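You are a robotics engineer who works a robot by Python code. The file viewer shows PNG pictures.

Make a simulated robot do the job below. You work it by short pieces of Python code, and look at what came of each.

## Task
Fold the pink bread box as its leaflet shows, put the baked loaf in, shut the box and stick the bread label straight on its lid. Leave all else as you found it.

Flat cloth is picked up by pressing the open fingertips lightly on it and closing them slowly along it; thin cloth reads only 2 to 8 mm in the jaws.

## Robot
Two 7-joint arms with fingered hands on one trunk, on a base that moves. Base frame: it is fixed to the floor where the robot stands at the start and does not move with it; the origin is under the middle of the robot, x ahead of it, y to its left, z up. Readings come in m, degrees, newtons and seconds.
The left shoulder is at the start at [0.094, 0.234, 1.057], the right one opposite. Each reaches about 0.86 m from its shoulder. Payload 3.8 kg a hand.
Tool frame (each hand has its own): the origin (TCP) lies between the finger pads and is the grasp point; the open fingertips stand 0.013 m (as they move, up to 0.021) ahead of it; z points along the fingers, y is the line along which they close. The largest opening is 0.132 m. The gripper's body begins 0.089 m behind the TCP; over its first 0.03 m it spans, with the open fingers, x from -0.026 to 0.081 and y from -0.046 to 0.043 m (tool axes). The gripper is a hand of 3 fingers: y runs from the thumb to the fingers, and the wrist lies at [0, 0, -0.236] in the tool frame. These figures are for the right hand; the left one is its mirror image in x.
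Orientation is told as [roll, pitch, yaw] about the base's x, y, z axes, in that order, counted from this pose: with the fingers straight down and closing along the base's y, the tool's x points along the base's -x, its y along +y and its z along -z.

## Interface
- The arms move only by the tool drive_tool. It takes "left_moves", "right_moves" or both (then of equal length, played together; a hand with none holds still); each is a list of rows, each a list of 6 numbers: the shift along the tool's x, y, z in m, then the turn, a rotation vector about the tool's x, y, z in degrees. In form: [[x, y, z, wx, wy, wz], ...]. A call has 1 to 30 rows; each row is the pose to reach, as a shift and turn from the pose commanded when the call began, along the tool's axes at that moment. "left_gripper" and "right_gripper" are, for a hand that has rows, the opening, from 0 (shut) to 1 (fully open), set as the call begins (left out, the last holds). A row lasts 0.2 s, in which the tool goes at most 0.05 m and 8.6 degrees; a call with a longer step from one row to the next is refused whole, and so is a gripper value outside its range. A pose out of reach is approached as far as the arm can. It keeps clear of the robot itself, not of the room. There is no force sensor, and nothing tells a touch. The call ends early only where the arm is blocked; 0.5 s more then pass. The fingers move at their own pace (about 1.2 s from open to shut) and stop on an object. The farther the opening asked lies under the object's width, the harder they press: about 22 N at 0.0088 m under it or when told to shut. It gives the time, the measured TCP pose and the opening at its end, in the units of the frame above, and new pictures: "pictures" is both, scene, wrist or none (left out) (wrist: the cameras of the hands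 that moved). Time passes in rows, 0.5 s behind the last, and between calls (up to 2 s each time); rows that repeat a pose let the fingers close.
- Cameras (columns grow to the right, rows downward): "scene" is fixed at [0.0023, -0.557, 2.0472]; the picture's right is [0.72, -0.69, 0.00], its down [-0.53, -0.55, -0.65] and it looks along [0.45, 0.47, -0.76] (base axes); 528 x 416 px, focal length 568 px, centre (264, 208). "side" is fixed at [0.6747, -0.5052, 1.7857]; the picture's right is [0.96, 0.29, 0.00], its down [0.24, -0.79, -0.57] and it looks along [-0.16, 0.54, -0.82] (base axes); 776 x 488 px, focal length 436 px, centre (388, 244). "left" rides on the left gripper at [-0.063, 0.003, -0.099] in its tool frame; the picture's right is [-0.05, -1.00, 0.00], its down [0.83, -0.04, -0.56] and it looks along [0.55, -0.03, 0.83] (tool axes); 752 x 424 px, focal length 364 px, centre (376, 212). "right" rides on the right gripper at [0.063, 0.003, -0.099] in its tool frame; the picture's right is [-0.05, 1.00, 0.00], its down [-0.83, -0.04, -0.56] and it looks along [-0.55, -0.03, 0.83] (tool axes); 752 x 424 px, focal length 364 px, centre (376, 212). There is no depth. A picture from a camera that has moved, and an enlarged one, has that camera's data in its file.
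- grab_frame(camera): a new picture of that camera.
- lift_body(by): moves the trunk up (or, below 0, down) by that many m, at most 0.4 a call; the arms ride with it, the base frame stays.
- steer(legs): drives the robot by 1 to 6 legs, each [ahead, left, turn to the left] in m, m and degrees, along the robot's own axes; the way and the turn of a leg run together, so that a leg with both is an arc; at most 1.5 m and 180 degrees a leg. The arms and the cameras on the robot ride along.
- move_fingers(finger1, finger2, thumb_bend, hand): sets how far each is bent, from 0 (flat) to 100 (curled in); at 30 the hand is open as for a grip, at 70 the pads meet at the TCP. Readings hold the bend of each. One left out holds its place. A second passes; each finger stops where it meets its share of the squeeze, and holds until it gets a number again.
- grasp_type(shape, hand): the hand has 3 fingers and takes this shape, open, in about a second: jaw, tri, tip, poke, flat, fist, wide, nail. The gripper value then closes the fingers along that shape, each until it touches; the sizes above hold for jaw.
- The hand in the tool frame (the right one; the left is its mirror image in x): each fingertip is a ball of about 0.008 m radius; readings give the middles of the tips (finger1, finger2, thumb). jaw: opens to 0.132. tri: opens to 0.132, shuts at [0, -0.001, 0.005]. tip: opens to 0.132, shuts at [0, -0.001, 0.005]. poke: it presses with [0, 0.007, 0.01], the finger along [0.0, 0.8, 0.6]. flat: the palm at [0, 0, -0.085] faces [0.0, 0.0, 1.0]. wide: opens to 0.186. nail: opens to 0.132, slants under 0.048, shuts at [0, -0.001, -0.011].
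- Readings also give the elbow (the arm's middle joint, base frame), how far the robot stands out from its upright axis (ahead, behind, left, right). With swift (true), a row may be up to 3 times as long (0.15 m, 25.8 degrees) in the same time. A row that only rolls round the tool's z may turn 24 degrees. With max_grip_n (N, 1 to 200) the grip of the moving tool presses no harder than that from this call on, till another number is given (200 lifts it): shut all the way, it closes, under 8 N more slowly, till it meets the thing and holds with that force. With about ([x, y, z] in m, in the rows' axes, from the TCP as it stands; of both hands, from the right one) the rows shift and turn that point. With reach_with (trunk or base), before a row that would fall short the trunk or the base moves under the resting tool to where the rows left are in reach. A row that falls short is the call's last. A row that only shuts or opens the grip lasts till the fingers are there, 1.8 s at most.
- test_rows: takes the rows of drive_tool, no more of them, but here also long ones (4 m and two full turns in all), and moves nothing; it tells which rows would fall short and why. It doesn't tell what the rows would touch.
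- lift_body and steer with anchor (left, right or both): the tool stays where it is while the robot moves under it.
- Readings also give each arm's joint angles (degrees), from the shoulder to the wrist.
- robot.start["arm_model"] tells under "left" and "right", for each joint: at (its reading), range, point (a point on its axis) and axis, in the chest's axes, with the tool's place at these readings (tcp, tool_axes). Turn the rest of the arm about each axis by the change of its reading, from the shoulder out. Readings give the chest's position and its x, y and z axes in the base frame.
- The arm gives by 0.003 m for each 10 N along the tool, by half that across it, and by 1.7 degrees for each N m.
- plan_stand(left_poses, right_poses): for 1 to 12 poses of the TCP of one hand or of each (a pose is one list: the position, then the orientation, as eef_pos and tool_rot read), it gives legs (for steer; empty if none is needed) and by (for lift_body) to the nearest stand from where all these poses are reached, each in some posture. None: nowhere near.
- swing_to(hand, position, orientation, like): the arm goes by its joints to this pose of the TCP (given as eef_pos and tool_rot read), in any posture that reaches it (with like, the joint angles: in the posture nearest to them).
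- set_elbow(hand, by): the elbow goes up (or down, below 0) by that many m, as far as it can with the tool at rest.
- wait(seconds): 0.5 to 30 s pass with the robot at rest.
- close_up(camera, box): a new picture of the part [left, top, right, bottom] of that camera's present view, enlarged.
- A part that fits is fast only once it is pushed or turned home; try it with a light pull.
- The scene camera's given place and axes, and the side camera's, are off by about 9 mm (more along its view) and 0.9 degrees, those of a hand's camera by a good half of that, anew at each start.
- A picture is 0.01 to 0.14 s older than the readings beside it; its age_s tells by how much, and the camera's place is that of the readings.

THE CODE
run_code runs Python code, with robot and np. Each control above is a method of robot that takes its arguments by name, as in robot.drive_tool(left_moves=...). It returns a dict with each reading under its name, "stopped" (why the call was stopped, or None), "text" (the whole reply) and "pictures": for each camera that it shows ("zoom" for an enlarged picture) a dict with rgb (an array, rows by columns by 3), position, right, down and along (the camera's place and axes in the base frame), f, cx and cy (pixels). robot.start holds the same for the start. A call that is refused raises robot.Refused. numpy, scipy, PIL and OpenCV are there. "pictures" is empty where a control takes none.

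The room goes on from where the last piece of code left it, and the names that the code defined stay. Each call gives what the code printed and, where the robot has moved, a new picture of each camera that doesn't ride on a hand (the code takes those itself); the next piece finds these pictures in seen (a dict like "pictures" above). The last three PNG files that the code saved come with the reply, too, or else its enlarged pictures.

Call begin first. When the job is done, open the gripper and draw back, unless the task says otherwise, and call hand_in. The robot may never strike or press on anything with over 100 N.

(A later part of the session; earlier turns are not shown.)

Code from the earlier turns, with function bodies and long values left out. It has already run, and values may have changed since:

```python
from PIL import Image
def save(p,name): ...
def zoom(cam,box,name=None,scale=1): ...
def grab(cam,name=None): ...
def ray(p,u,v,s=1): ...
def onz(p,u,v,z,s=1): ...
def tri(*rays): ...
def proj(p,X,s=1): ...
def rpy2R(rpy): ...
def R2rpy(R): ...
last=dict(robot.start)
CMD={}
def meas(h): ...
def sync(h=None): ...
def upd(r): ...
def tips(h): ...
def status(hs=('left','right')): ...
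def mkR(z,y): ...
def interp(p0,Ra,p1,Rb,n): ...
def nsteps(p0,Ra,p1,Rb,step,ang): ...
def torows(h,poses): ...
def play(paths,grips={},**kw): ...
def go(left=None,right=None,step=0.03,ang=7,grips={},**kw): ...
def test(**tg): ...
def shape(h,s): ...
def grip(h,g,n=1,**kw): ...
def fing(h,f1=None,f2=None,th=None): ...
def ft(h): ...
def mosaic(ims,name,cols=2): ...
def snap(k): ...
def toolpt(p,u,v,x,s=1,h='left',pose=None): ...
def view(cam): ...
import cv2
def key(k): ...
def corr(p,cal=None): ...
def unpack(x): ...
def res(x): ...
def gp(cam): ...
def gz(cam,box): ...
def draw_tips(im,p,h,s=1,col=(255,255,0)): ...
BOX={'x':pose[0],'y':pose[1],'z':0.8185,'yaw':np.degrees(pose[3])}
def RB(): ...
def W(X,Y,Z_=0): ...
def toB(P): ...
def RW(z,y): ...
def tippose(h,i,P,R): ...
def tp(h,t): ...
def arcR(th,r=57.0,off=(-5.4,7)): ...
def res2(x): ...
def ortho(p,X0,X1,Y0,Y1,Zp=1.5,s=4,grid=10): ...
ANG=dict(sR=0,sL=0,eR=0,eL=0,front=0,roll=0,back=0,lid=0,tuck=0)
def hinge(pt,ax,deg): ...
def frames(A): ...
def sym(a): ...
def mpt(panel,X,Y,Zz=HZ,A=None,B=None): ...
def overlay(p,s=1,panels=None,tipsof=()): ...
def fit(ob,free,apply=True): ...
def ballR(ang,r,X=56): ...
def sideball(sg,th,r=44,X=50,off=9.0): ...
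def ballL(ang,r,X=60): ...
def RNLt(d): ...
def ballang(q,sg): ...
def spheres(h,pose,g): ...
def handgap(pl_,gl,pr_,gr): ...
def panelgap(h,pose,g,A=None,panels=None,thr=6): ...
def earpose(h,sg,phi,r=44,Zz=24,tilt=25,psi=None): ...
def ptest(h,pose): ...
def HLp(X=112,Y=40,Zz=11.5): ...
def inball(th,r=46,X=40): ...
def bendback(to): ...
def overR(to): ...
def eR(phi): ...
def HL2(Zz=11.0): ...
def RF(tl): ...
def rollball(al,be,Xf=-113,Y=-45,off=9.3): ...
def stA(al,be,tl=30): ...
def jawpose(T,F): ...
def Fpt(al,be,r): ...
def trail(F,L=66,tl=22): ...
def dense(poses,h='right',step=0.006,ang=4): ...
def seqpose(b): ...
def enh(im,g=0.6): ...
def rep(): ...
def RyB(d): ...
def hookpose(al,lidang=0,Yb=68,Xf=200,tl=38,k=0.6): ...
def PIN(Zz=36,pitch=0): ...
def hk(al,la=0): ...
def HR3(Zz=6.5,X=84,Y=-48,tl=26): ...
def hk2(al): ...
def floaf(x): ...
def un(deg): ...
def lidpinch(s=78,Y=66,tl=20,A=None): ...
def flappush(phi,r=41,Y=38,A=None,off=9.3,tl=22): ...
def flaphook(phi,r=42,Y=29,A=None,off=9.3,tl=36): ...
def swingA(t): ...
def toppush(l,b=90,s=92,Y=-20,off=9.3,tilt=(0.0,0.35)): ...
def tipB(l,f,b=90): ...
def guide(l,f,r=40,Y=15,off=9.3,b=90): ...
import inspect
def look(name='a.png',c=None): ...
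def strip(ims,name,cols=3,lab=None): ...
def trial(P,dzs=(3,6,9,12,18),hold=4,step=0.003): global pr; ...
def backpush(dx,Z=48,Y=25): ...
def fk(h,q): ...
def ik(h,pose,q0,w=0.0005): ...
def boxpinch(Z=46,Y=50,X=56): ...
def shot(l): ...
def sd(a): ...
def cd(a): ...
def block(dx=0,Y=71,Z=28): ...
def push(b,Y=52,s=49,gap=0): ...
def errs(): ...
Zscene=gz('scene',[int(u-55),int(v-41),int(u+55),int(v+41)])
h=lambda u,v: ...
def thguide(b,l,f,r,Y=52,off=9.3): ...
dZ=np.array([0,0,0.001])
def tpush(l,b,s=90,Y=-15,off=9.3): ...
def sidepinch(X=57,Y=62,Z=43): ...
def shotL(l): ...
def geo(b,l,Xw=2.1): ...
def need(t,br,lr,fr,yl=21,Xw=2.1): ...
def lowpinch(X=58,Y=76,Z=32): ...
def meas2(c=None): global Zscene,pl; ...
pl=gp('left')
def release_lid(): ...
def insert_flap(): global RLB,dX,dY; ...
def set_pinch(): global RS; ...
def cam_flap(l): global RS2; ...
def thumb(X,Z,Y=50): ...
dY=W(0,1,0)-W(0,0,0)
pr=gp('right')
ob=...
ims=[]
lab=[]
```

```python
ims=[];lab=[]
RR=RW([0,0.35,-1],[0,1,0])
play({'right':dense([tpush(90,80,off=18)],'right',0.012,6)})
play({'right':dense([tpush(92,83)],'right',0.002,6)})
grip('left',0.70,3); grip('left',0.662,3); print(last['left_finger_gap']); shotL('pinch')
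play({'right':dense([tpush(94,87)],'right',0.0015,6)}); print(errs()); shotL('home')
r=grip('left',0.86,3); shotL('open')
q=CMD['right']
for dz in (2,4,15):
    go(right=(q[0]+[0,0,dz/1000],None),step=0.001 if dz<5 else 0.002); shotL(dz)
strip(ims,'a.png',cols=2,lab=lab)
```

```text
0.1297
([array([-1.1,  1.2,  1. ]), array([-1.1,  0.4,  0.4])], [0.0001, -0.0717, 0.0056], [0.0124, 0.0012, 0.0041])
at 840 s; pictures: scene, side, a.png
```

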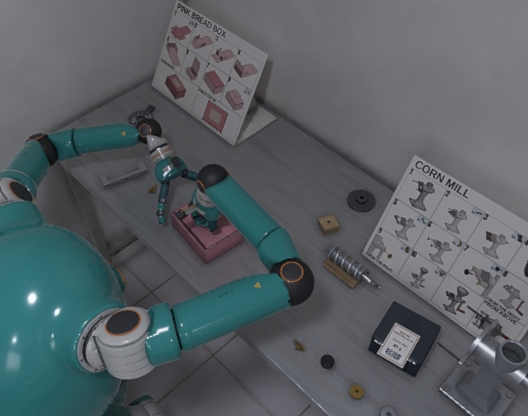

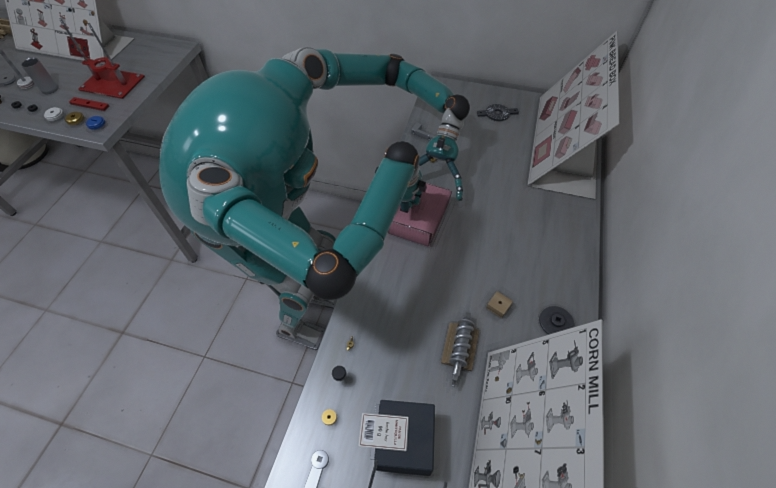

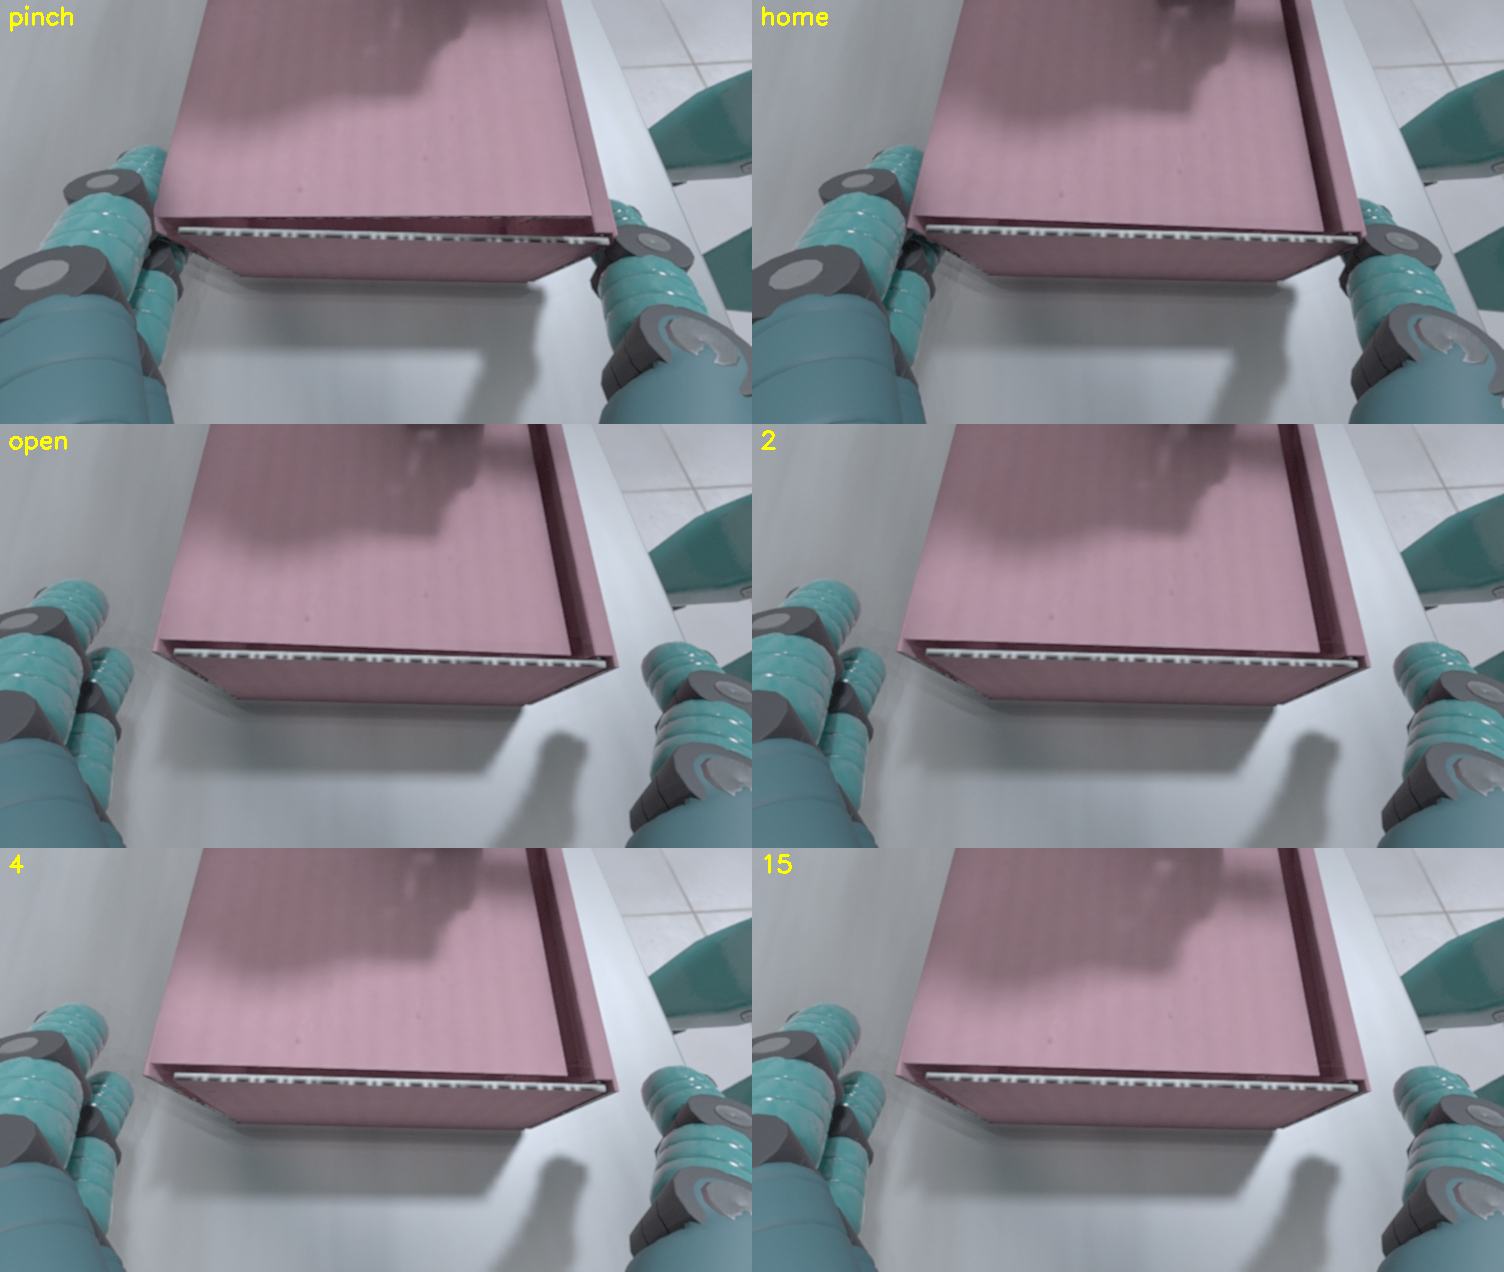

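```python
go(left=(CMD['left'][0]+dY*55+dZ*30,None),right=(CMD['right'][0]+[0,-0.03,0.10],None),step=0.012)
z1=gz('side',[340,385,460,488]); z2=gz('scene',[355,290,475,390])
Image.fromarray(cv2.resize(enh(z1['rgb']),None,fx=2,fy=2,interpolation=cv2.INTER_CUBIC)).save('a.png')
Image.fromarray(cv2.resize(enh(z2['rgb']),None,fx=2.5,fy=2.5,interpolation=cv2.INTER_CUBIC)).save('b.png'); status(); print(z1['rgb'].shape,z2['rgb'].shape)
```

```text
left [0.5426 0.3653 0.8945] [0.4, -55.0, -97.4] err mm [ 0.2  1.5 -0. ] deg 0.5 gap 0.1592 [17.0, 18.0, 8.0] q [58.6, 68.9, -25.0, 99.6, -57.1, 73.7, -155.2]
right [0.5089 0.1927 1.0062] [19.5, 0.1, -6.8] err mm [ 1.5 -0.5 -0.2] deg 0.2 gap 0.0 [73.0, 73.0, 72.0] q [114.5, 55.3, -58.4, 109.6, 104.3, -84.6, -0.6]
(488, 776, 3) (416, 528, 3)
at 842 s; pictures: scene, side, a.png, b.png
```

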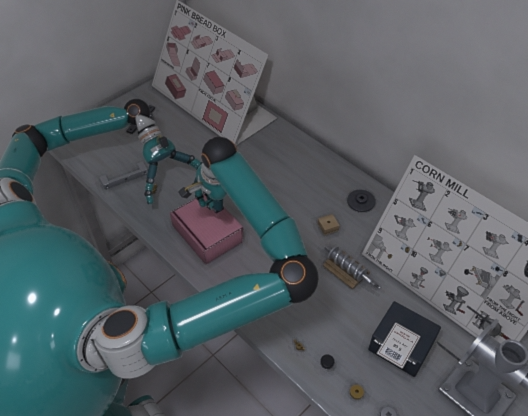

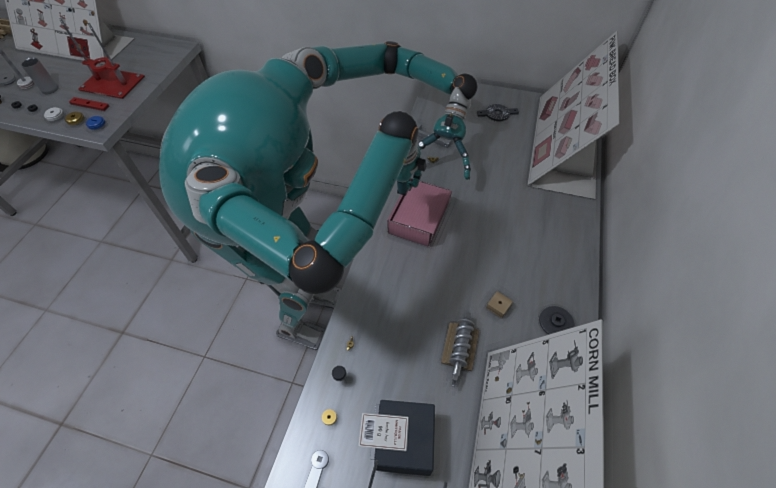

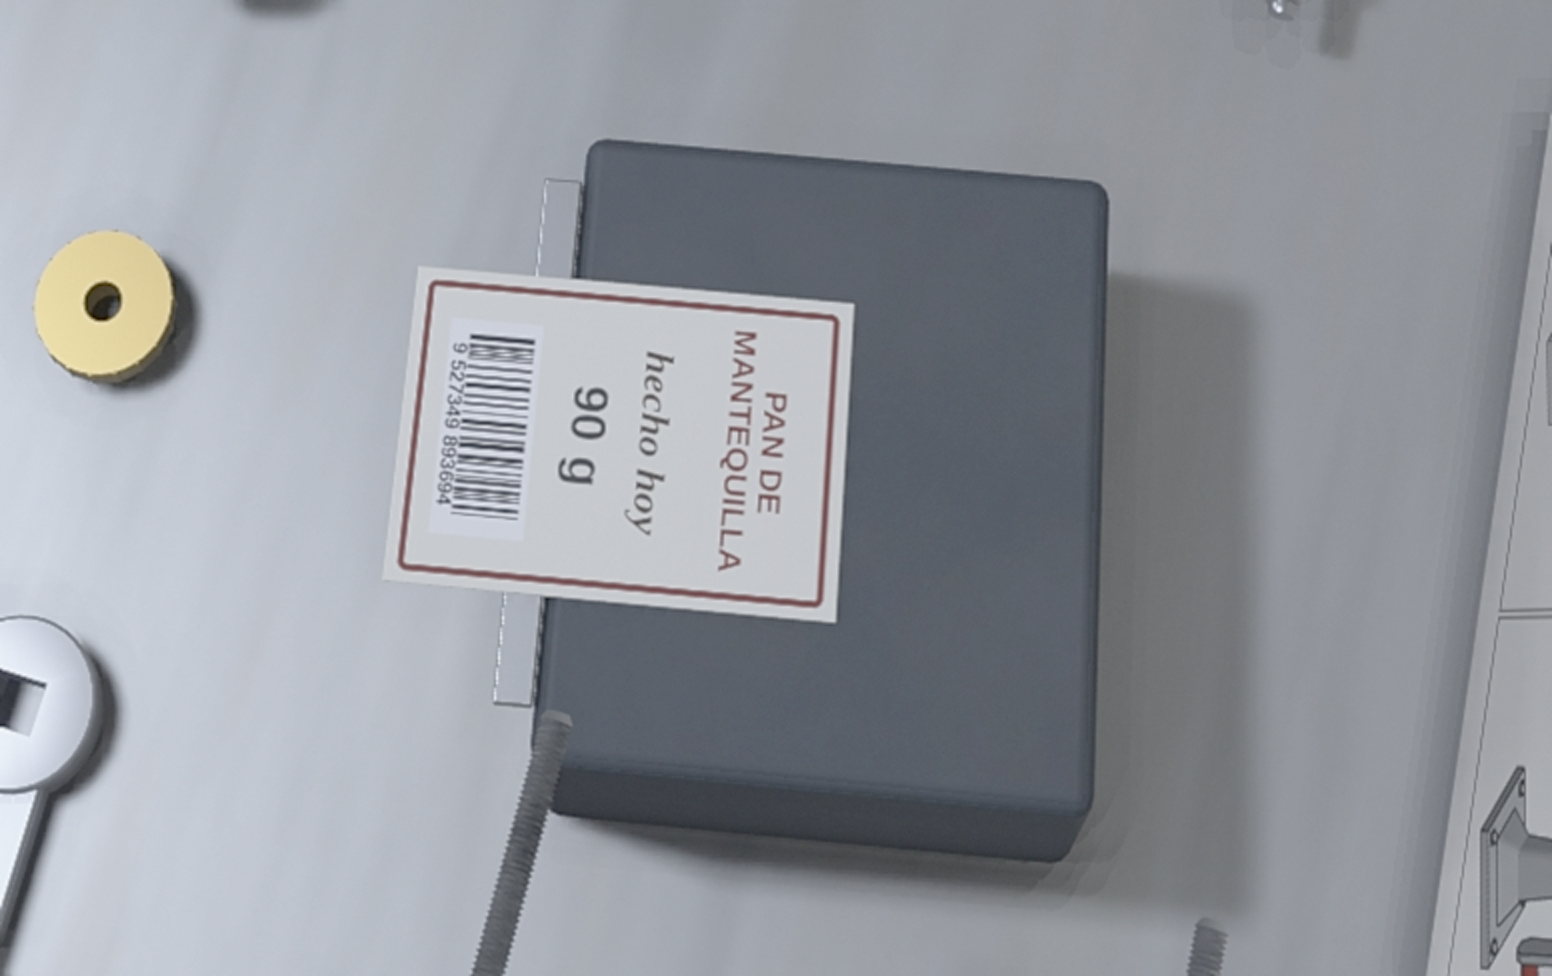

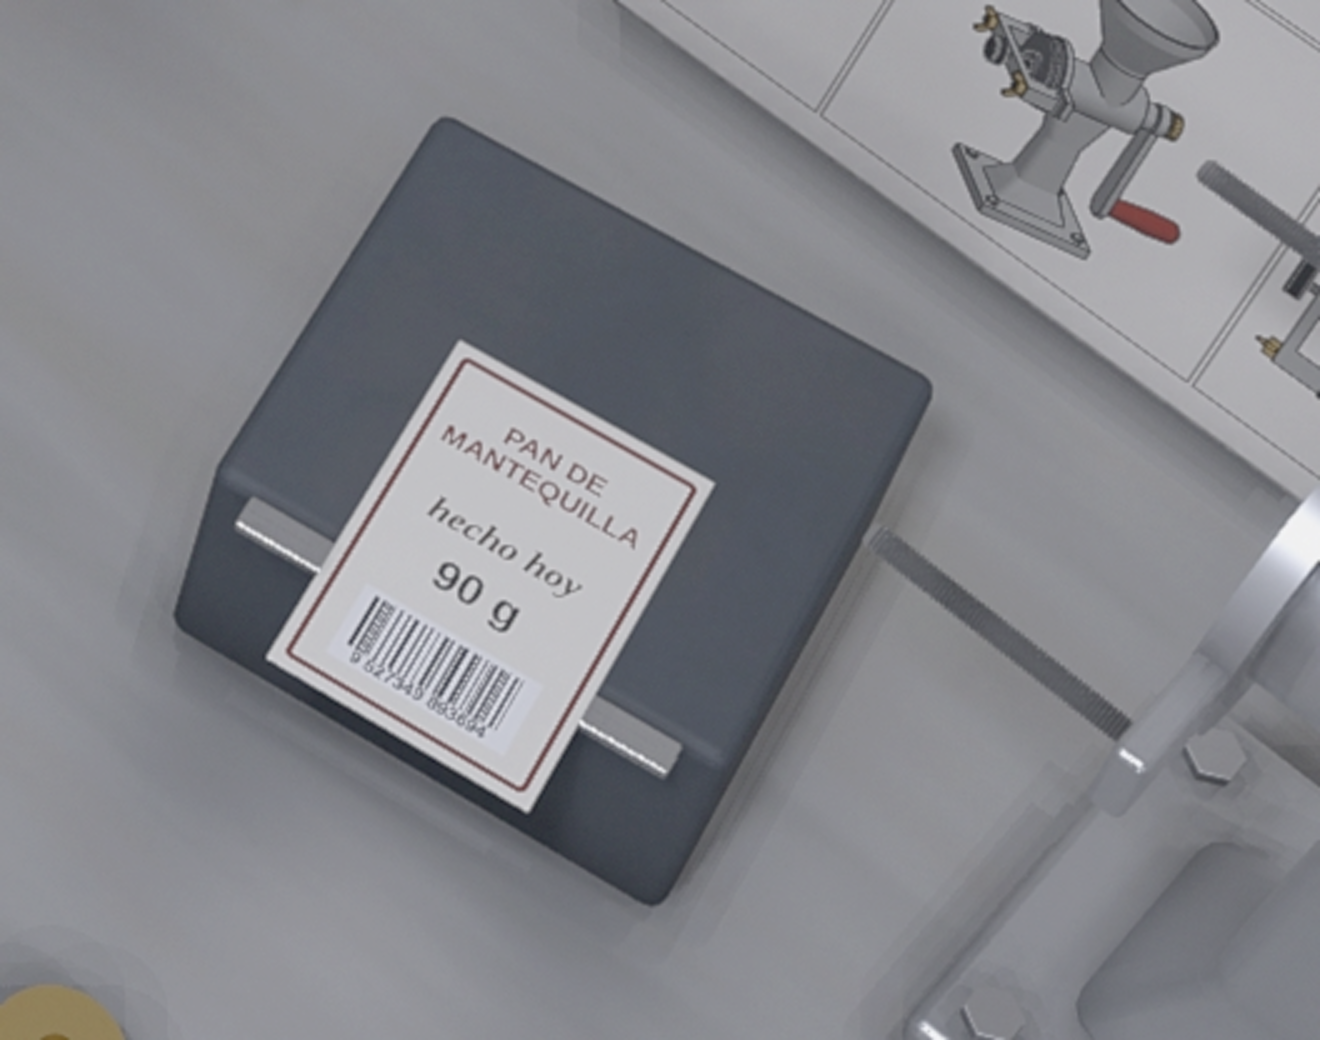

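```python
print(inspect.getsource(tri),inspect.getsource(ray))
pairs={'TL':((855,304),(460,340)),'TR':((837,623),(716,483)),'BR':((382,579),(530,813)),'BL':((418,266),(266,657)),'barL':((545,180),(235,522)),'barR':((494,703),(668,773)),'rod':((557,717),(875,540))}
T={}
for k,(a,b) in pairs.items():
    c1,d1=ray(z1,a[0]/2,a[1]/2); c2,d2=ray(z2,b[0]/2.5,b[1]/2.5)
    t=np.linalg.lstsq(np.c_[d1,-d2],c2-c1,rcond=None)[0]; p1_,p2_=c1+t[0]*d1,c2+t[1]*d2; T[k]=(p1_+p2_)/2; print(k,T[k].round(4),round(np.linalg.norm(p1_-p2_)*1000,1))
for a,b in (('TL','TR'),('BL','BR'),('BL','TL'),('BR','TR')):
    d=T[b]-T[a]; print(a,b,round(np.linalg.norm(d)*1000,1),round(np.degrees(np.arctan2(d[1],d[0])),1))
ps=gp('side')
for k,(u,v,zz) in {'wingnut':(349,344,0.83),'knob':(339,373,0.84),'brass':(329,416,0.83),'crank':(319,459,0.83),'auger':(458,380,0.85)}.items(): print(k,onz(ps,u,v,zz).round(3))
```

```text
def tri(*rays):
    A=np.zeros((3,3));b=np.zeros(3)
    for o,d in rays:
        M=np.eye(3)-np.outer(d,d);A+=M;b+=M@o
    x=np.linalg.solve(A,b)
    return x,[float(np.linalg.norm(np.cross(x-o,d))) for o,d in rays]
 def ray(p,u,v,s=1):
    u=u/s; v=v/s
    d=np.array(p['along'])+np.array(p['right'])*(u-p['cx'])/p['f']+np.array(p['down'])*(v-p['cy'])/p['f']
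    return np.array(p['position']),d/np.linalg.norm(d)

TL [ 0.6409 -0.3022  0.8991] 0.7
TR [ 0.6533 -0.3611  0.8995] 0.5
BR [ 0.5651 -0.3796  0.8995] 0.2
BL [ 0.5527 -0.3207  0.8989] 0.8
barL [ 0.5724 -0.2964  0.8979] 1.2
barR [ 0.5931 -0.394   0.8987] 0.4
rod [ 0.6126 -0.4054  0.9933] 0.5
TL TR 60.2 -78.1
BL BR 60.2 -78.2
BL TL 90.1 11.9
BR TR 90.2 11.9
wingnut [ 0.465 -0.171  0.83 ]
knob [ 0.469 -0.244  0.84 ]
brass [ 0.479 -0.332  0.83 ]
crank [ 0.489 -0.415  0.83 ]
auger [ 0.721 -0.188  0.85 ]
at 842 s; pictures: none, as the robot has not moved
```

```python
LA=np.array([cd(11.9),sd(11.9),0]); LE=(T['BL']+T['BR'])/2; LE[2]=0.8995
def RLab(pitch,yaw=11.9):
    a=np.array([cd(yaw),sd(yaw),0]); return mkR(a*cd(pitch)-np.array([0,0,1])*sd(pitch),a*sd(pitch)+np.array([0,0,1])*cd(pitch))
RGp=RLab(4)
def lgrasp(back=0,up=0): return tippose('right',np.array([0,0,0.005]),LE+LA*(0.013-back/1000)+[0,0,up/1000],RGp)
way=[(np.array([0.50,0.0,1.06]),RLab(60,80)),(np.array([0.50,-0.2,1.05]),RLab(35,45)),(lgrasp(50,70)[0],RLab(15)),lgrasp(45),lgrasp(0)]
test(right=way)
q=np.array(last['right_joint angles'])
for p_ in dense(way,'right',0.06,15):
    q,e=ik('right',p_,q); print(q.round(0),round(e,4),fk('right',q)[2][3].round(2))
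zl=gz('scene',[196,92,236,136]); Image.fromarray(cv2.resize(enh(zl['rgb']),None,fx=2.5,fy=2.5,interpolation=cv2.INTER_CUBIC)).save('a.png')
```

```text
every row is in reach
right fingertips at the last pose, as now bent (base frame): [[0.569, -0.336, 0.9], [0.574, -0.359, 0.9], [0.569, -0.348, 0.894]]
[111.  65. -54. 114. 108. -84.  -4.] 0.0 [ 0.41 -0.21  1.15]
[107.  74. -50. 116. 113. -83. -10.] 0.0 [ 0.37 -0.26  1.15]
[103.  84. -46. 116. 119. -82. -18.] 0.0 [ 0.33 -0.29  1.16]
[ 99.  93. -44. 114. 125. -81. -28.] 0.0 [ 0.28 -0.32  1.16]
[ 94. 109. -48. 117. 133. -69. -36.] 0.0 [ 0.2  -0.34  1.19]
[ 93. 121. -58. 118. 142. -59. -47.] 0.0 [ 0.14 -0.33  1.21]
[ 96. 129. -69. 117. 151. -52. -56.] 0.0 [ 0.09 -0.33  1.21]
[ 99. 135. -80. 114. 158. -48. -64.] 0.0 [ 0.07 -0.32  1.21]
[106. 138. -95. 114. 164. -37. -74.] 0.0 [ 0.04 -0.32  1.19]
[ 122.  142. -113.  112.  164.  -29.  -79.] 0.0 [ 0.02 -0.33  1.15]
[ 137.  146. -128.  108.  164.  -22.  -84.] 0.0 [ 0.01 -0.33  1.09]
[ 145.  147. -137.  104.  164.  -23.  -89.] 0.0999 [ 0.02 -0.33  1.07]
[ 152.  147. -145.   99.  164.  -26.  -93.] 0.2159 [ 0.03 -0.33  1.05]
[ 158.  147. -147.  102.  149.  -17.  -78.] 0.2338 [ 0.05 -0.33  1.04]
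at 842 s; pictures: scene, side, a.png
```

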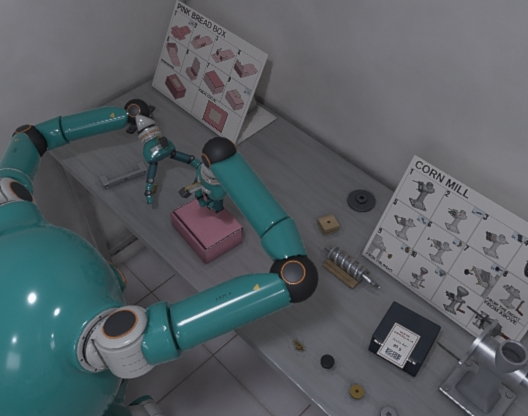

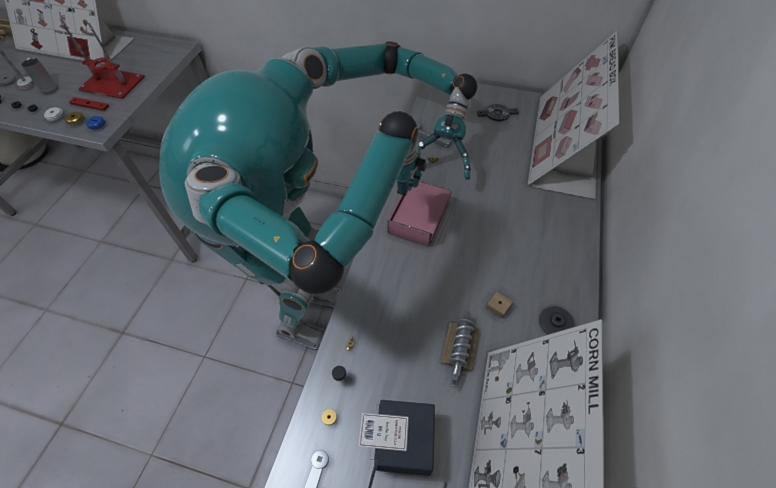

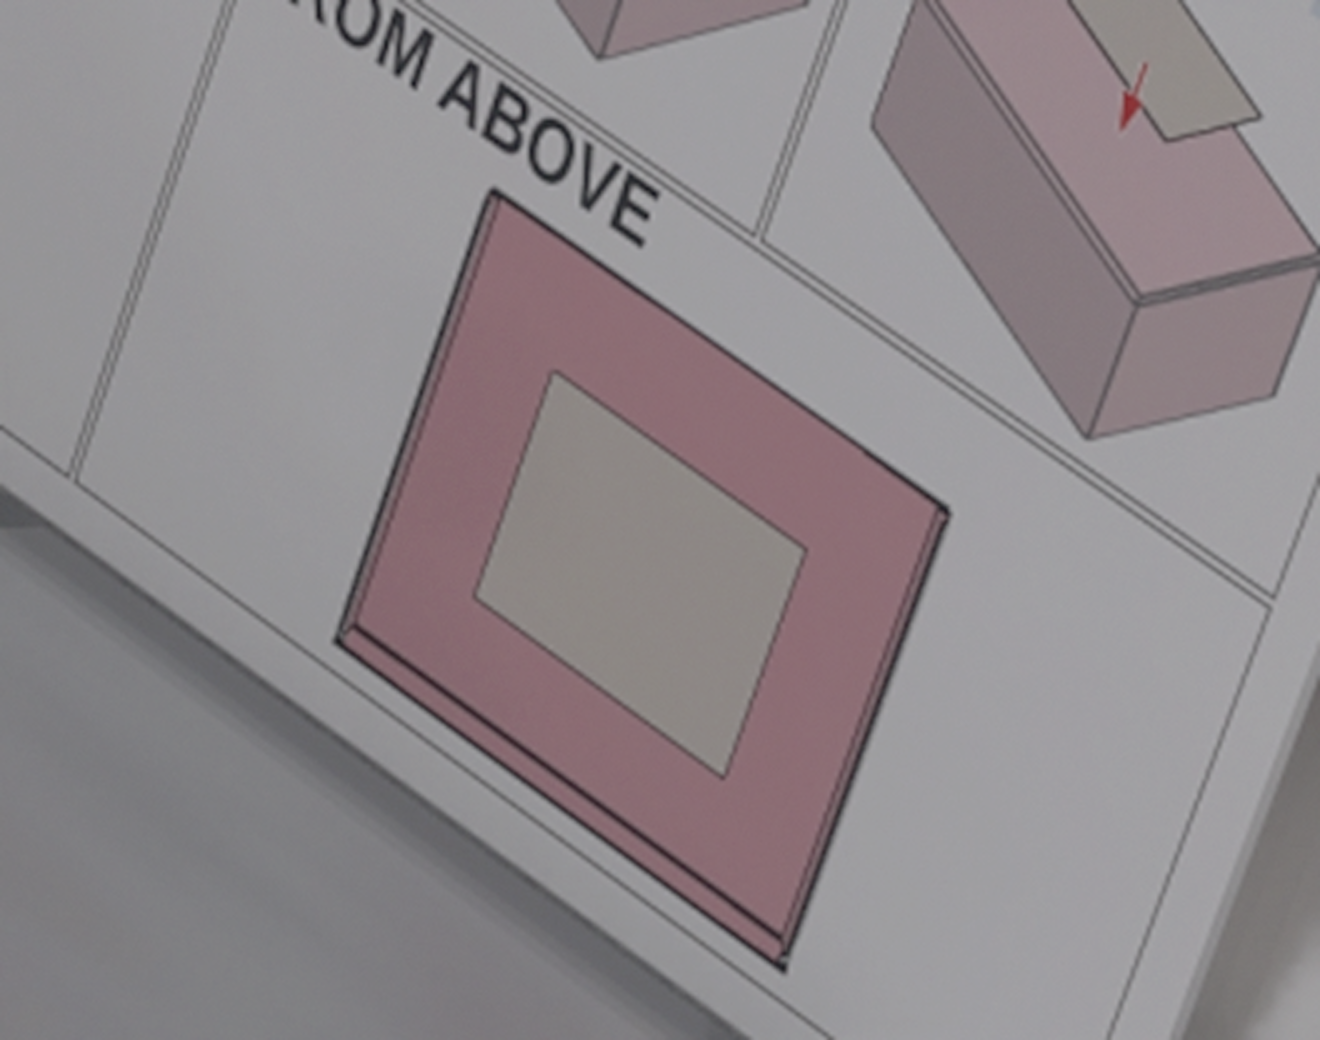

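```python
import inspect
status()
print(BOX, ANG, T, LE, LA)
```

```text
left [0.5426 0.3653 0.8945] [0.4, -55.0, -97.4] err mm [ 0.2  1.5 -0. ] deg 0.5 gap 0.1592 [17.0, 18.0, 8.0] q [58.6, 68.9, -25.0, 99.6, -57.1, 73.7, -155.2]
right [0.5089 0.1927 1.0062] [19.5, 0.1, -6.8] err mm [ 1.5 -0.5 -0.2] deg 0.2 gap 0.0 [73.0, 73.0, 72.0] q [114.5, 55.3, -58.4, 109.6, 104.3, -84.6, -0.6]
{'x': np.float64(0.470413616415734), 'y': np.float64(0.24646345375901674), 'z': 0.8205, 'yaw': np.float64(-6.794809059357394)} {'sR': np.float64(89.41599591432055), 'sL': np.float64(90.84653987929735), 'eR': 90, 'eL': 90, 'front': 90, 'roll': 180, 'back': np.float64(83.913066853564), 'lid': np.float64(96.65132346593212), 'tuck': np.float64(84.14339508144764)} {'TL': array([ 0.6409, -0.3022,  0.8991]), 'TR': array([ 0.6533, -0.3611,  0.8995]), 'BR': array([ 0.5651, -0.3796,  0.8995]), 'BL': array([ 0.5527, -0.3207,  0.8989]), 'barL': array([ 0.5724, -0.2964,  0.8979]), 'barR': array([ 0.5931, -0.394 ,  0.8987]), 'rod': array([ 0.6126, -0.4054,  0.9933])} [ 0.5589 -0.3502  0.8995] [0.9785 0.2062 0.    ]
at 842 s; pictures: none, as the robot has not moved
```

```python
ps=gp('scene'); pd=gp('side')
save(ps,'a.png'); save(pd,'b.png')
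print(proj(pd,LE), proj(ps,LE))
u,v=proj(pd,LE+LA*0.04)[:2]
z=gz('side',[int(u-80),int(max(0,v-60)),int(u+80),int(min(488,v+60))]); save(z,'c.png')
```

```text
[360.3507 429.1258] [389.7874 360.5625]
at 842 s; pictures: a.png, b.png, c.png
```

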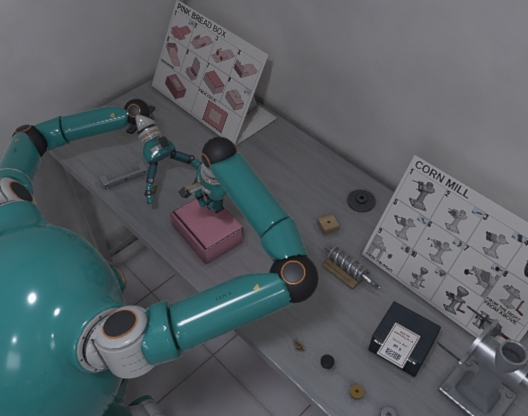

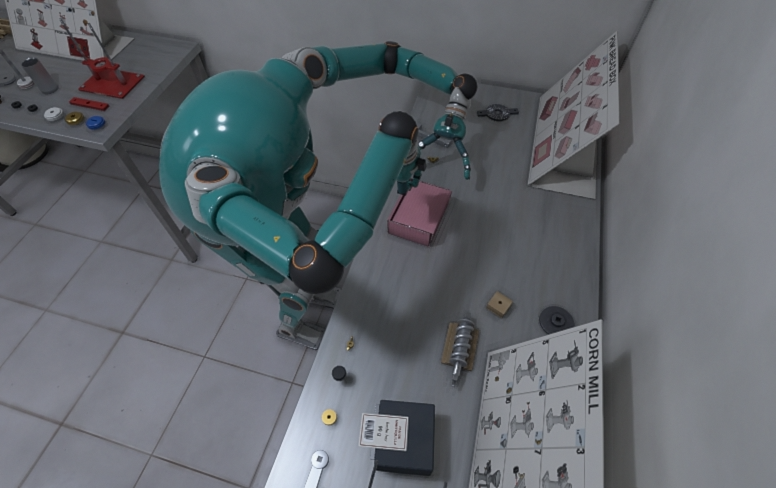

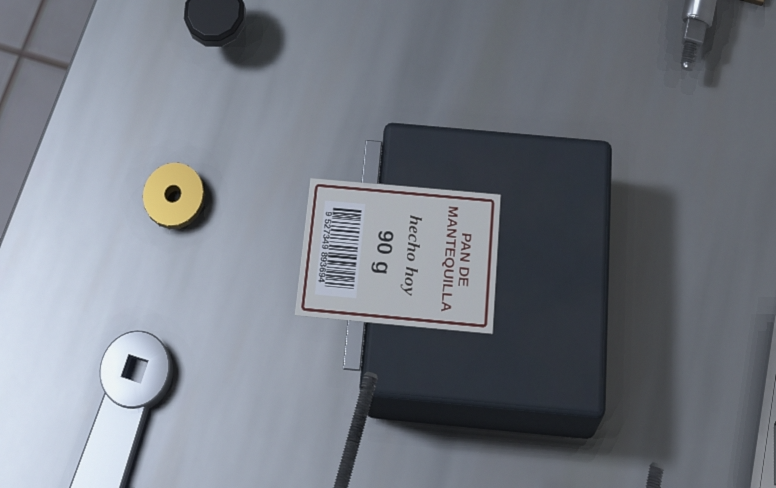

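```python
z1=gz('scene',[150,0,280,145]); save(z1,'a.png')
z2=gz('side',[520,120,590,180]); save(z2,'b.png')
try: save(zl,'c.png')
except Exception as e: print(e)
```

```text
at 842 s; pictures: a.png, b.png, c.png
```

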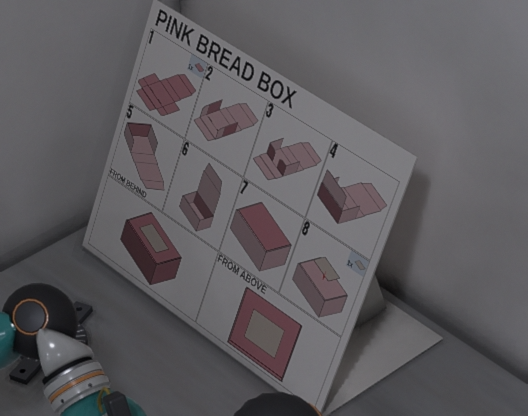

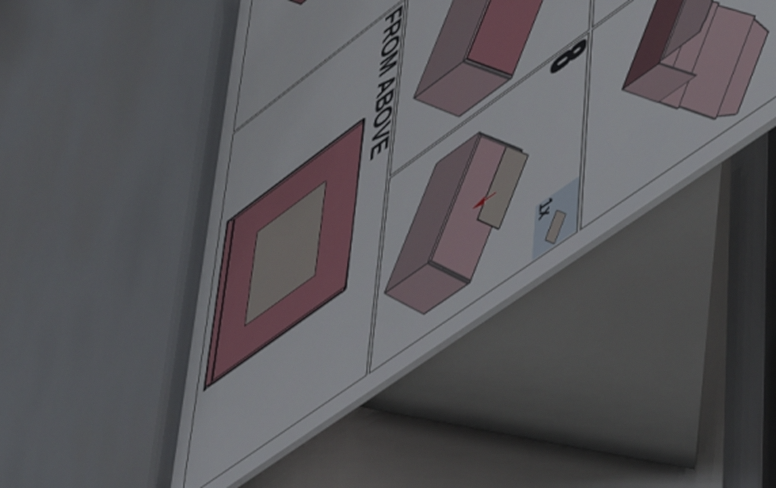

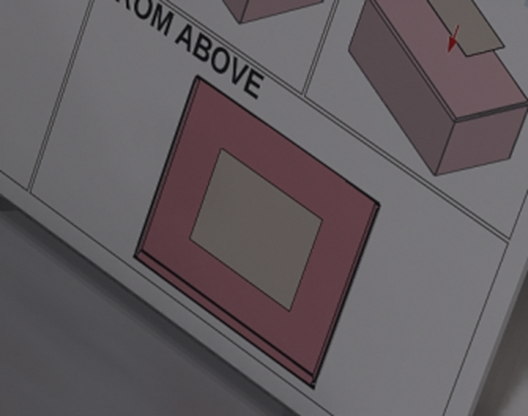

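```python
for w in way: print(np.round(w[0],4))
test(right=dense(way,'right',0.04,8)[:30])
print(last.keys())
```

```text
[0.5  0.   1.06]
[ 0.5  -0.2   1.05]
[ 0.5178 -0.3588  0.9698]
[ 0.5227 -0.3578  0.8998]
[ 0.5667 -0.3485  0.8998]
every row is in reach
right fingertips at the last pose, as now bent (base frame): [[0.569, -0.336, 0.9], [0.574, -0.359, 0.9], [0.569, -0.348, 0.894]]
dict_keys(['stopped', 'text', 'time_s', 'left_eef_pos', 'left_tool_rot', 'left_finger_gap', 'left_shape', 'left_bend', 'left_fingertips', 'left_joint angles', 'left_elbow', 'right_eef_pos', 'right_tool_rot', 'right_finger_gap', 'right_shape', 'right_bend', 'right_fingertips', 'right_joint angles', 'right_elbow', 'trunk travel left (down, up)', 'robot x, y, heading', 'stands out', 'chest position', 'chest axes', 'pictures', 'arm_model', "left joints allow a turn about the tool's z of", "right joints allow a turn about the tool's z of", 'cut short', 'left hand out of reach, approached as far as the arm can'])
at 842 s; pictures: scene, side
```

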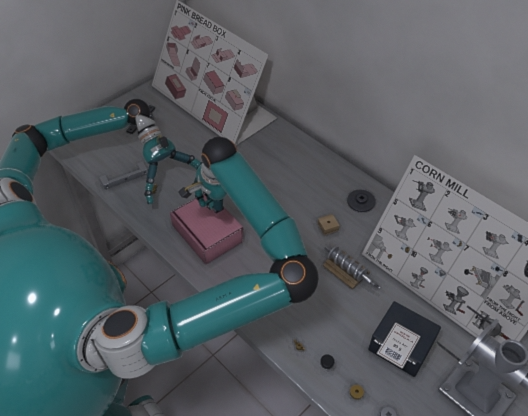

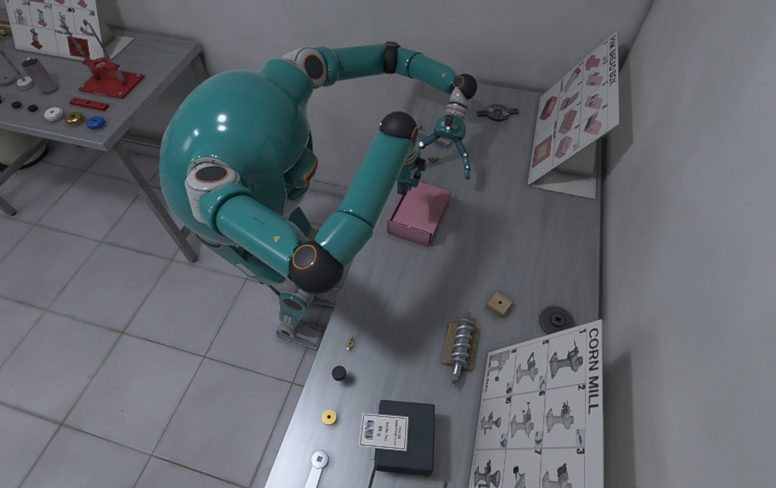

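```python
play({'right':dense(way[:1],'right',0.03,7)}); status(['right'])
play({'right':dense(way[1:2],'right',0.03,7)}); status()
print(last['right_elbow'], last['chest position'])
```

```text
right [ 0.4993 -0.0001  1.0612] [29.9, -0.3, -10.2] err mm [-0.7 -0.1  1.2] deg 0.4 gap 0.0 [73.0, 73.0, 72.0] q [101.1, 93.8, -45.6, 114.4, 125.9, -81.2, -27.8]
left [0.5427 0.3658 0.894 ] [0.4, -55.0, -97.3] err mm [ 0.3  2.  -0.5] deg 0.4 gap 0.1592 [17.0, 18.0, 8.0] q [58.4, 68.7, -25.2, 99.3, -57.3, 73.7, -155.5]
right [ 0.4998 -0.199   1.0494] [55.2, -0.2, -45.0] err mm [-0.2  1.  -0.6] deg 0.3 gap 0.0 [73.0, 73.0, 72.0] q [103.8, 134.4, -83.2, 114.7, 155.9, -48.1, -62.4]
[0.0667, -0.3249, 1.2022] [0.099, 0.2022, 1.0883]
at 846 s; pictures: scene, side
```

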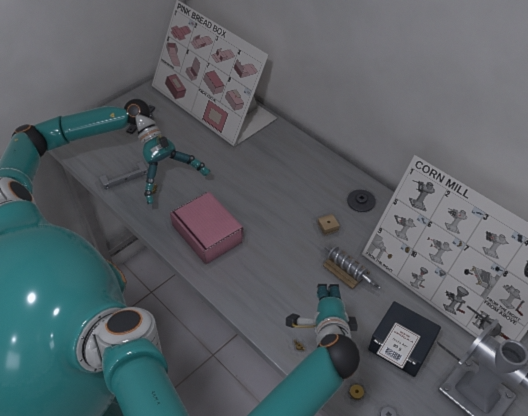

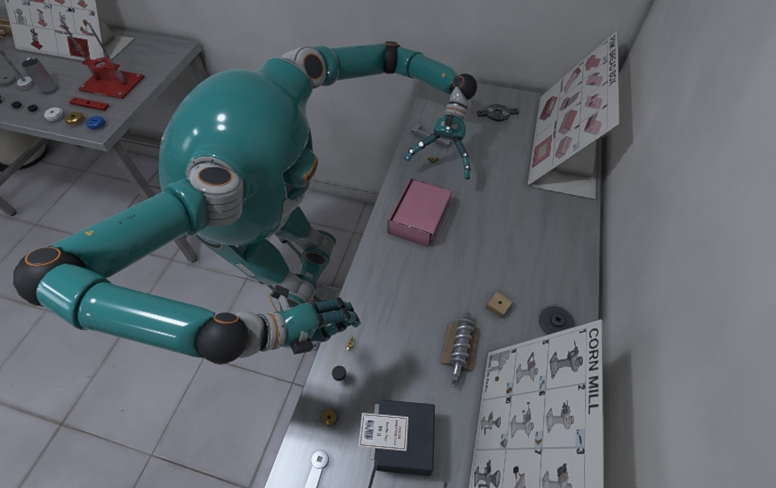

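```python
am=robot.start['arm_model']['right']
print(am if not isinstance(am,dict) else {k:(v if k!='joints' else [j['range'] for j in v]) for k,v in am.items()})
test(right=dense(way[2:],'right',0.03,7))
play({'right':dense(way[2:3],'right',0.02,5)},{'right':0.25}); status(['right']); print(last['right_elbow'],last['right_fingertips'])
pr=gp('right'); save(pr,'a.png')
```

```text
{'at': [132.74, 72.23, -46.42, 118.71, 132.55, -115.17, 1.67], 'range': [[-66.0, 170.0], [-23.0, 147.0], [-147.0, 147.0], [2.0, 144.0], [-164.0, 164.0], [-115.0, 115.0], [-172.0, 172.0]], 'point': [[0.02, -0.1739, 0.0], [0.035, -0.2328, 0.0327], [0.0757, -0.2974, 0.0921], [0.1697, -0.4285, 0.2526], [0.1583, -0.3503, 0.3134], [0.1117, -0.1673, 0.3861], [0.1384, -0.1672, 0.3381]], 'axis': [[0.0, -0.9553, 0.2955], [0.6787, -0.217, -0.7016], [0.4208, -0.6681, 0.6137], [-0.9066, -0.3334, 0.2586], [-0.23, 0.9043, 0.3595], [0.8737, 0.0291, 0.4857], [0.4858, 0.0009, -0.8741]], 'slides': [False, False, False, False, False, False, False], 'tcp': [0.2265, -0.1671, 0.1796], 'tool_axes': [[-0.8741, 0.0, -0.4858], [-0.0004, 1.0, 0.0007], [0.4858, 0.0009, -0.8741]]}
right hand would fall short: row 7, 8, 9, 10, 11 (row 7: joint 2, 5 at its end (1 is at the shoulder); short by 0.018 m and 3.0 degrees; another posture of the arm reaches the last pose; with reach_with the robot looks for a place from which the rows are in reach)
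right fingertips at the last pose, as now bent (base frame): [[0.569, -0.336, 0.9], [0.573, -0.359, 0.9], [0.569, -0.348, 0.894]]
right [ 0.5173 -0.3589  0.9713] [75.1, 0.0, -78.0] err mm [-0.5 -0.1  1.5] deg 0.1 gap 0.0327 [60.0, 60.0, 60.0] q [137.3, 146.9, -127.1, 108.4, 162.7, -22.1, -82.1]
[0.0116, -0.3259, 1.092] [[0.0118, 0.0239, 0.0053], [-0.012, 0.0252, 0.005], [-0.0005, -0.0248, 0.0045]]
at 849 s; pictures: scene, side, a.png
```

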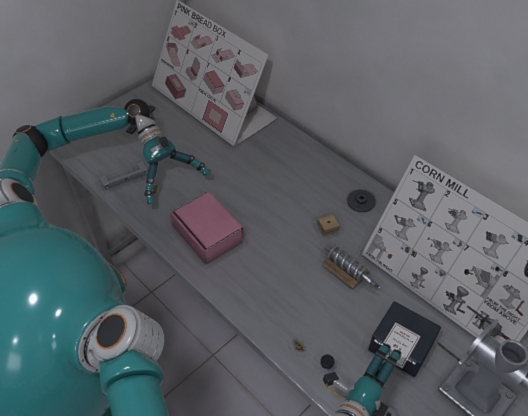

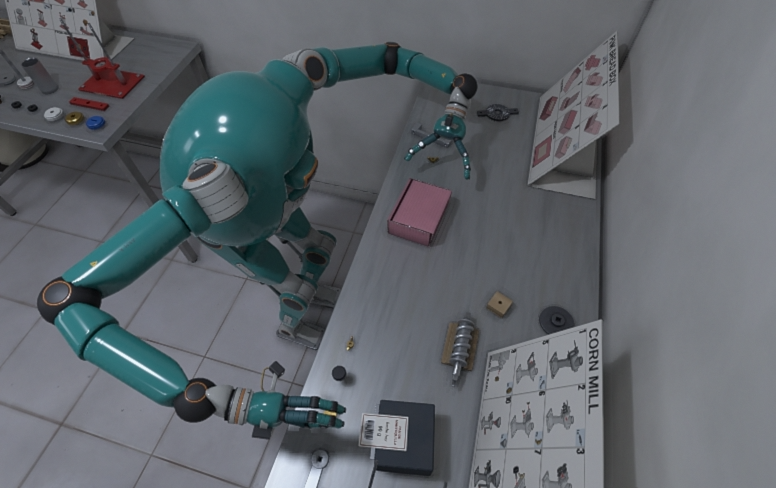

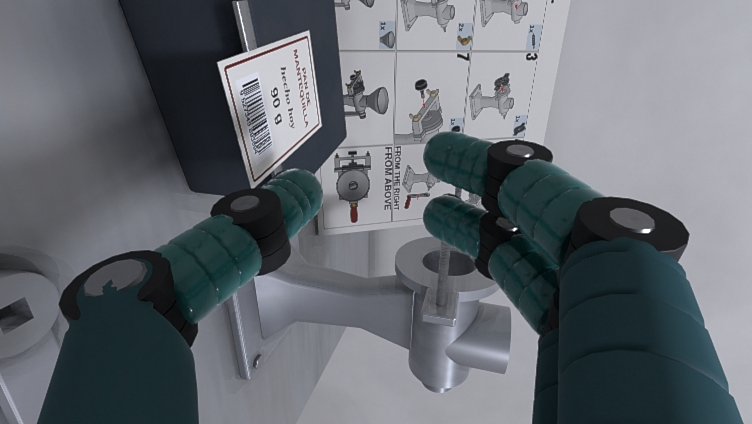

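```python
am=robot.start['arm_model']
q0=np.array(last['right_joint angles'])
print(fk('right',q0)[0], meas('right')[0])
rg=np.array(am['right']['range'])
for dx,dy in [(0,0),(0,-0.1),(0,-0.15),(0,-0.2),(-0.05,-0.1),(-0.05,-0.15),(-0.08,-0.15),(-0.08,0),(-0.05,-0.2),(0,-0.3)]:
    out=[]
    for P in (lgrasp(50),lgrasp(0)):
        q,e=ik('right',(P[0]-[dx,dy,0],P[1]),np.array([120,120,-100,110,140,-30,-70.]))
        out.append((np.round(q),round(e,4)))
    print(dx,dy,out)
print(robot.plan_stand(right_poses=[list(map(float,P[0]))+[86.0,0,-78.1] for P in (lgrasp(60),lgrasp(0))])['text'])
```

```text
[ 0.5174 -0.3597  0.9714] [ 0.5173 -0.3589  0.9713]
0 0 [(array([ 150.,  147., -143.,  100.,  164.,  -27.,  -92.]), np.float64(0.2265)), (array([  94.,  113., -125.,  100.,   84.,   55.,   13.]), np.float64(0.0))]
0 -0.1 [(array([ 104.,  121., -136.,  122.,   90.,   52.,   -8.]), np.float64(0.0)), (array([  98.,  113., -126.,  119.,   99.,   51.,  -11.]), np.float64(0.0))]
0 -0.15 [(array([ 103.,  118., -135.,  130.,   99.,   55.,  -21.]), np.float64(0.0)), (array([  96.,  110., -122.,  126.,  108.,   54.,  -23.]), np.float64(0.0))]
0 -0.2 [(array([  95.,  112., -127.,  137.,  109.,   61.,  -33.]), np.float64(0.0)), (array([  92.,  106., -117.,  133.,  118.,   58.,  -35.]), np.float64(0.0))]
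-0.05 -0.1 [(array([  98.,  114., -126.,  117.,   97.,   51.,   -8.]), np.float64(0.0)), (array([  94.,  107., -117.,  112.,  103.,   48.,  -10.]), np.float64(0.0))]
-0.05 -0.15 [(array([  96.,  111., -123.,  125.,  106.,   53.,  -21.]), np.float64(0.0)), (array([  93.,  105., -113.,  120.,  113.,   50.,  -23.]), np.float64(0.0))]
-0.08 -0.15 [(array([  94.,  108., -117.,  121.,  110.,   51.,  -20.]), np.float64(0.0)), (array([  91.,  101., -109.,  115.,  115.,   47.,  -22.]), np.float64(0.0))]
-0.08 0 [(array([  92.,  109., -122.,   94.,   84.,   54.,   16.]), np.float64(0.0)), (array([  92.,  103., -117.,   89.,   87.,   49.,   16.]), np.float64(0.0001))]
-0.05 -0.2 [(array([  92.,  107., -118.,  132.,  116.,   57.,  -32.]), np.float64(0.0)), (array([  90.,  101., -109.,  126.,  123.,   54.,  -34.]), np.float64(0.0))]
0 -0.3 [(array([ 111.,   86., -147.,  144.,  120.,   87.,  -45.]), np.float64(0.0542)), (array([  84.,   91., -103.,  141.,  134.,   71.,  -56.]), np.float64(0.0))]
legs: []
by: 0.0
at 849 s; pictures: scene, side
```

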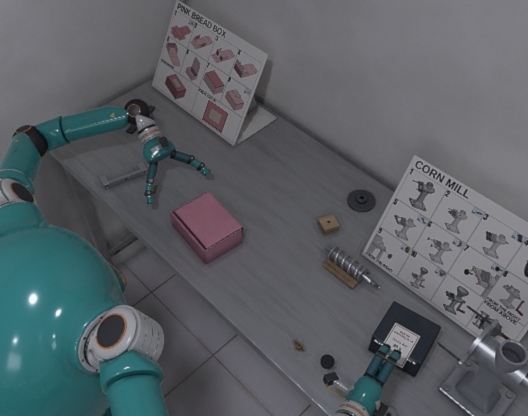

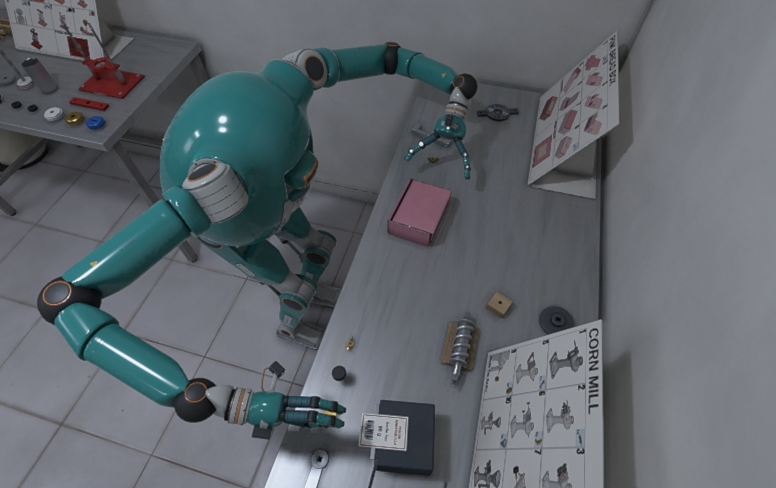

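```python
q,e=ik('right',lgrasp(50),np.array([94,113,-125,100,84,55,13.])); print(np.round(q),e,np.round(fk('right',q)[2][3],3))
r=upd(robot.set_elbow(hand='right',by=-0.15)); print(r['text'][:300]); status(); print(last['right_elbow'])
test(right=dense(way[3:],'right',0.03,7))
```

```text
[  91.  118. -128.  103.   79.   59.   14.] 1.0108473539124813e-06 [ 0.142 -0.346  1.171]
time_s: 849.0
left_eef_pos: [0.5417, 0.3654, 0.8944]
left_tool_rot: [0.3, -54.9, -97.3]
left_finger_gap: 0.1592
left_shape: wide
left_bend: [17.0, 18.0, 8.0]
left_fingertips: [[-0.0116, 0.0875, -0.0028], [0.0116, 0.0874, -0.0027], [-0.0009, -0.0894, -0.0048]]
left_joint angles: [59.0, 69.3, -24.7, 9
left [0.5417 0.3654 0.8944] [0.3, -54.9, -97.3] err mm [-0.7  1.6 -0.1] deg 0.4 gap 0.1592 [17.0, 18.0, 8.0] q [59.0, 69.3, -24.7, 99.8, -56.9, 73.9, -154.9]
right [ 0.5173 -0.3585  0.9708] [75.0, -0.1, -78.0] err mm [-0.5  0.3  1. ] deg 0.1 gap 0.0327 [60.0, 60.0, 60.0] q [137.3, 146.8, -127.1, 108.5, 162.6, -22.0, -82.0]
[0.0116, -0.3259, 1.092]
right hand would fall short: row 1, 2, 3, 4, 5 (row 1: joint 2, 5 at its end (1 is at the shoulder); short by 0.019 m and 3.0 degrees; another posture of the arm reaches the last pose; with reach_with the robot looks for a place from which the rows are in reach)
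right fingertips at the last pose, as now bent (base frame): [[0.571, -0.335, 0.923], [0.576, -0.359, 0.924], [0.569, -0.348, 0.874]]
at 849 s; pictures: scene, side
```

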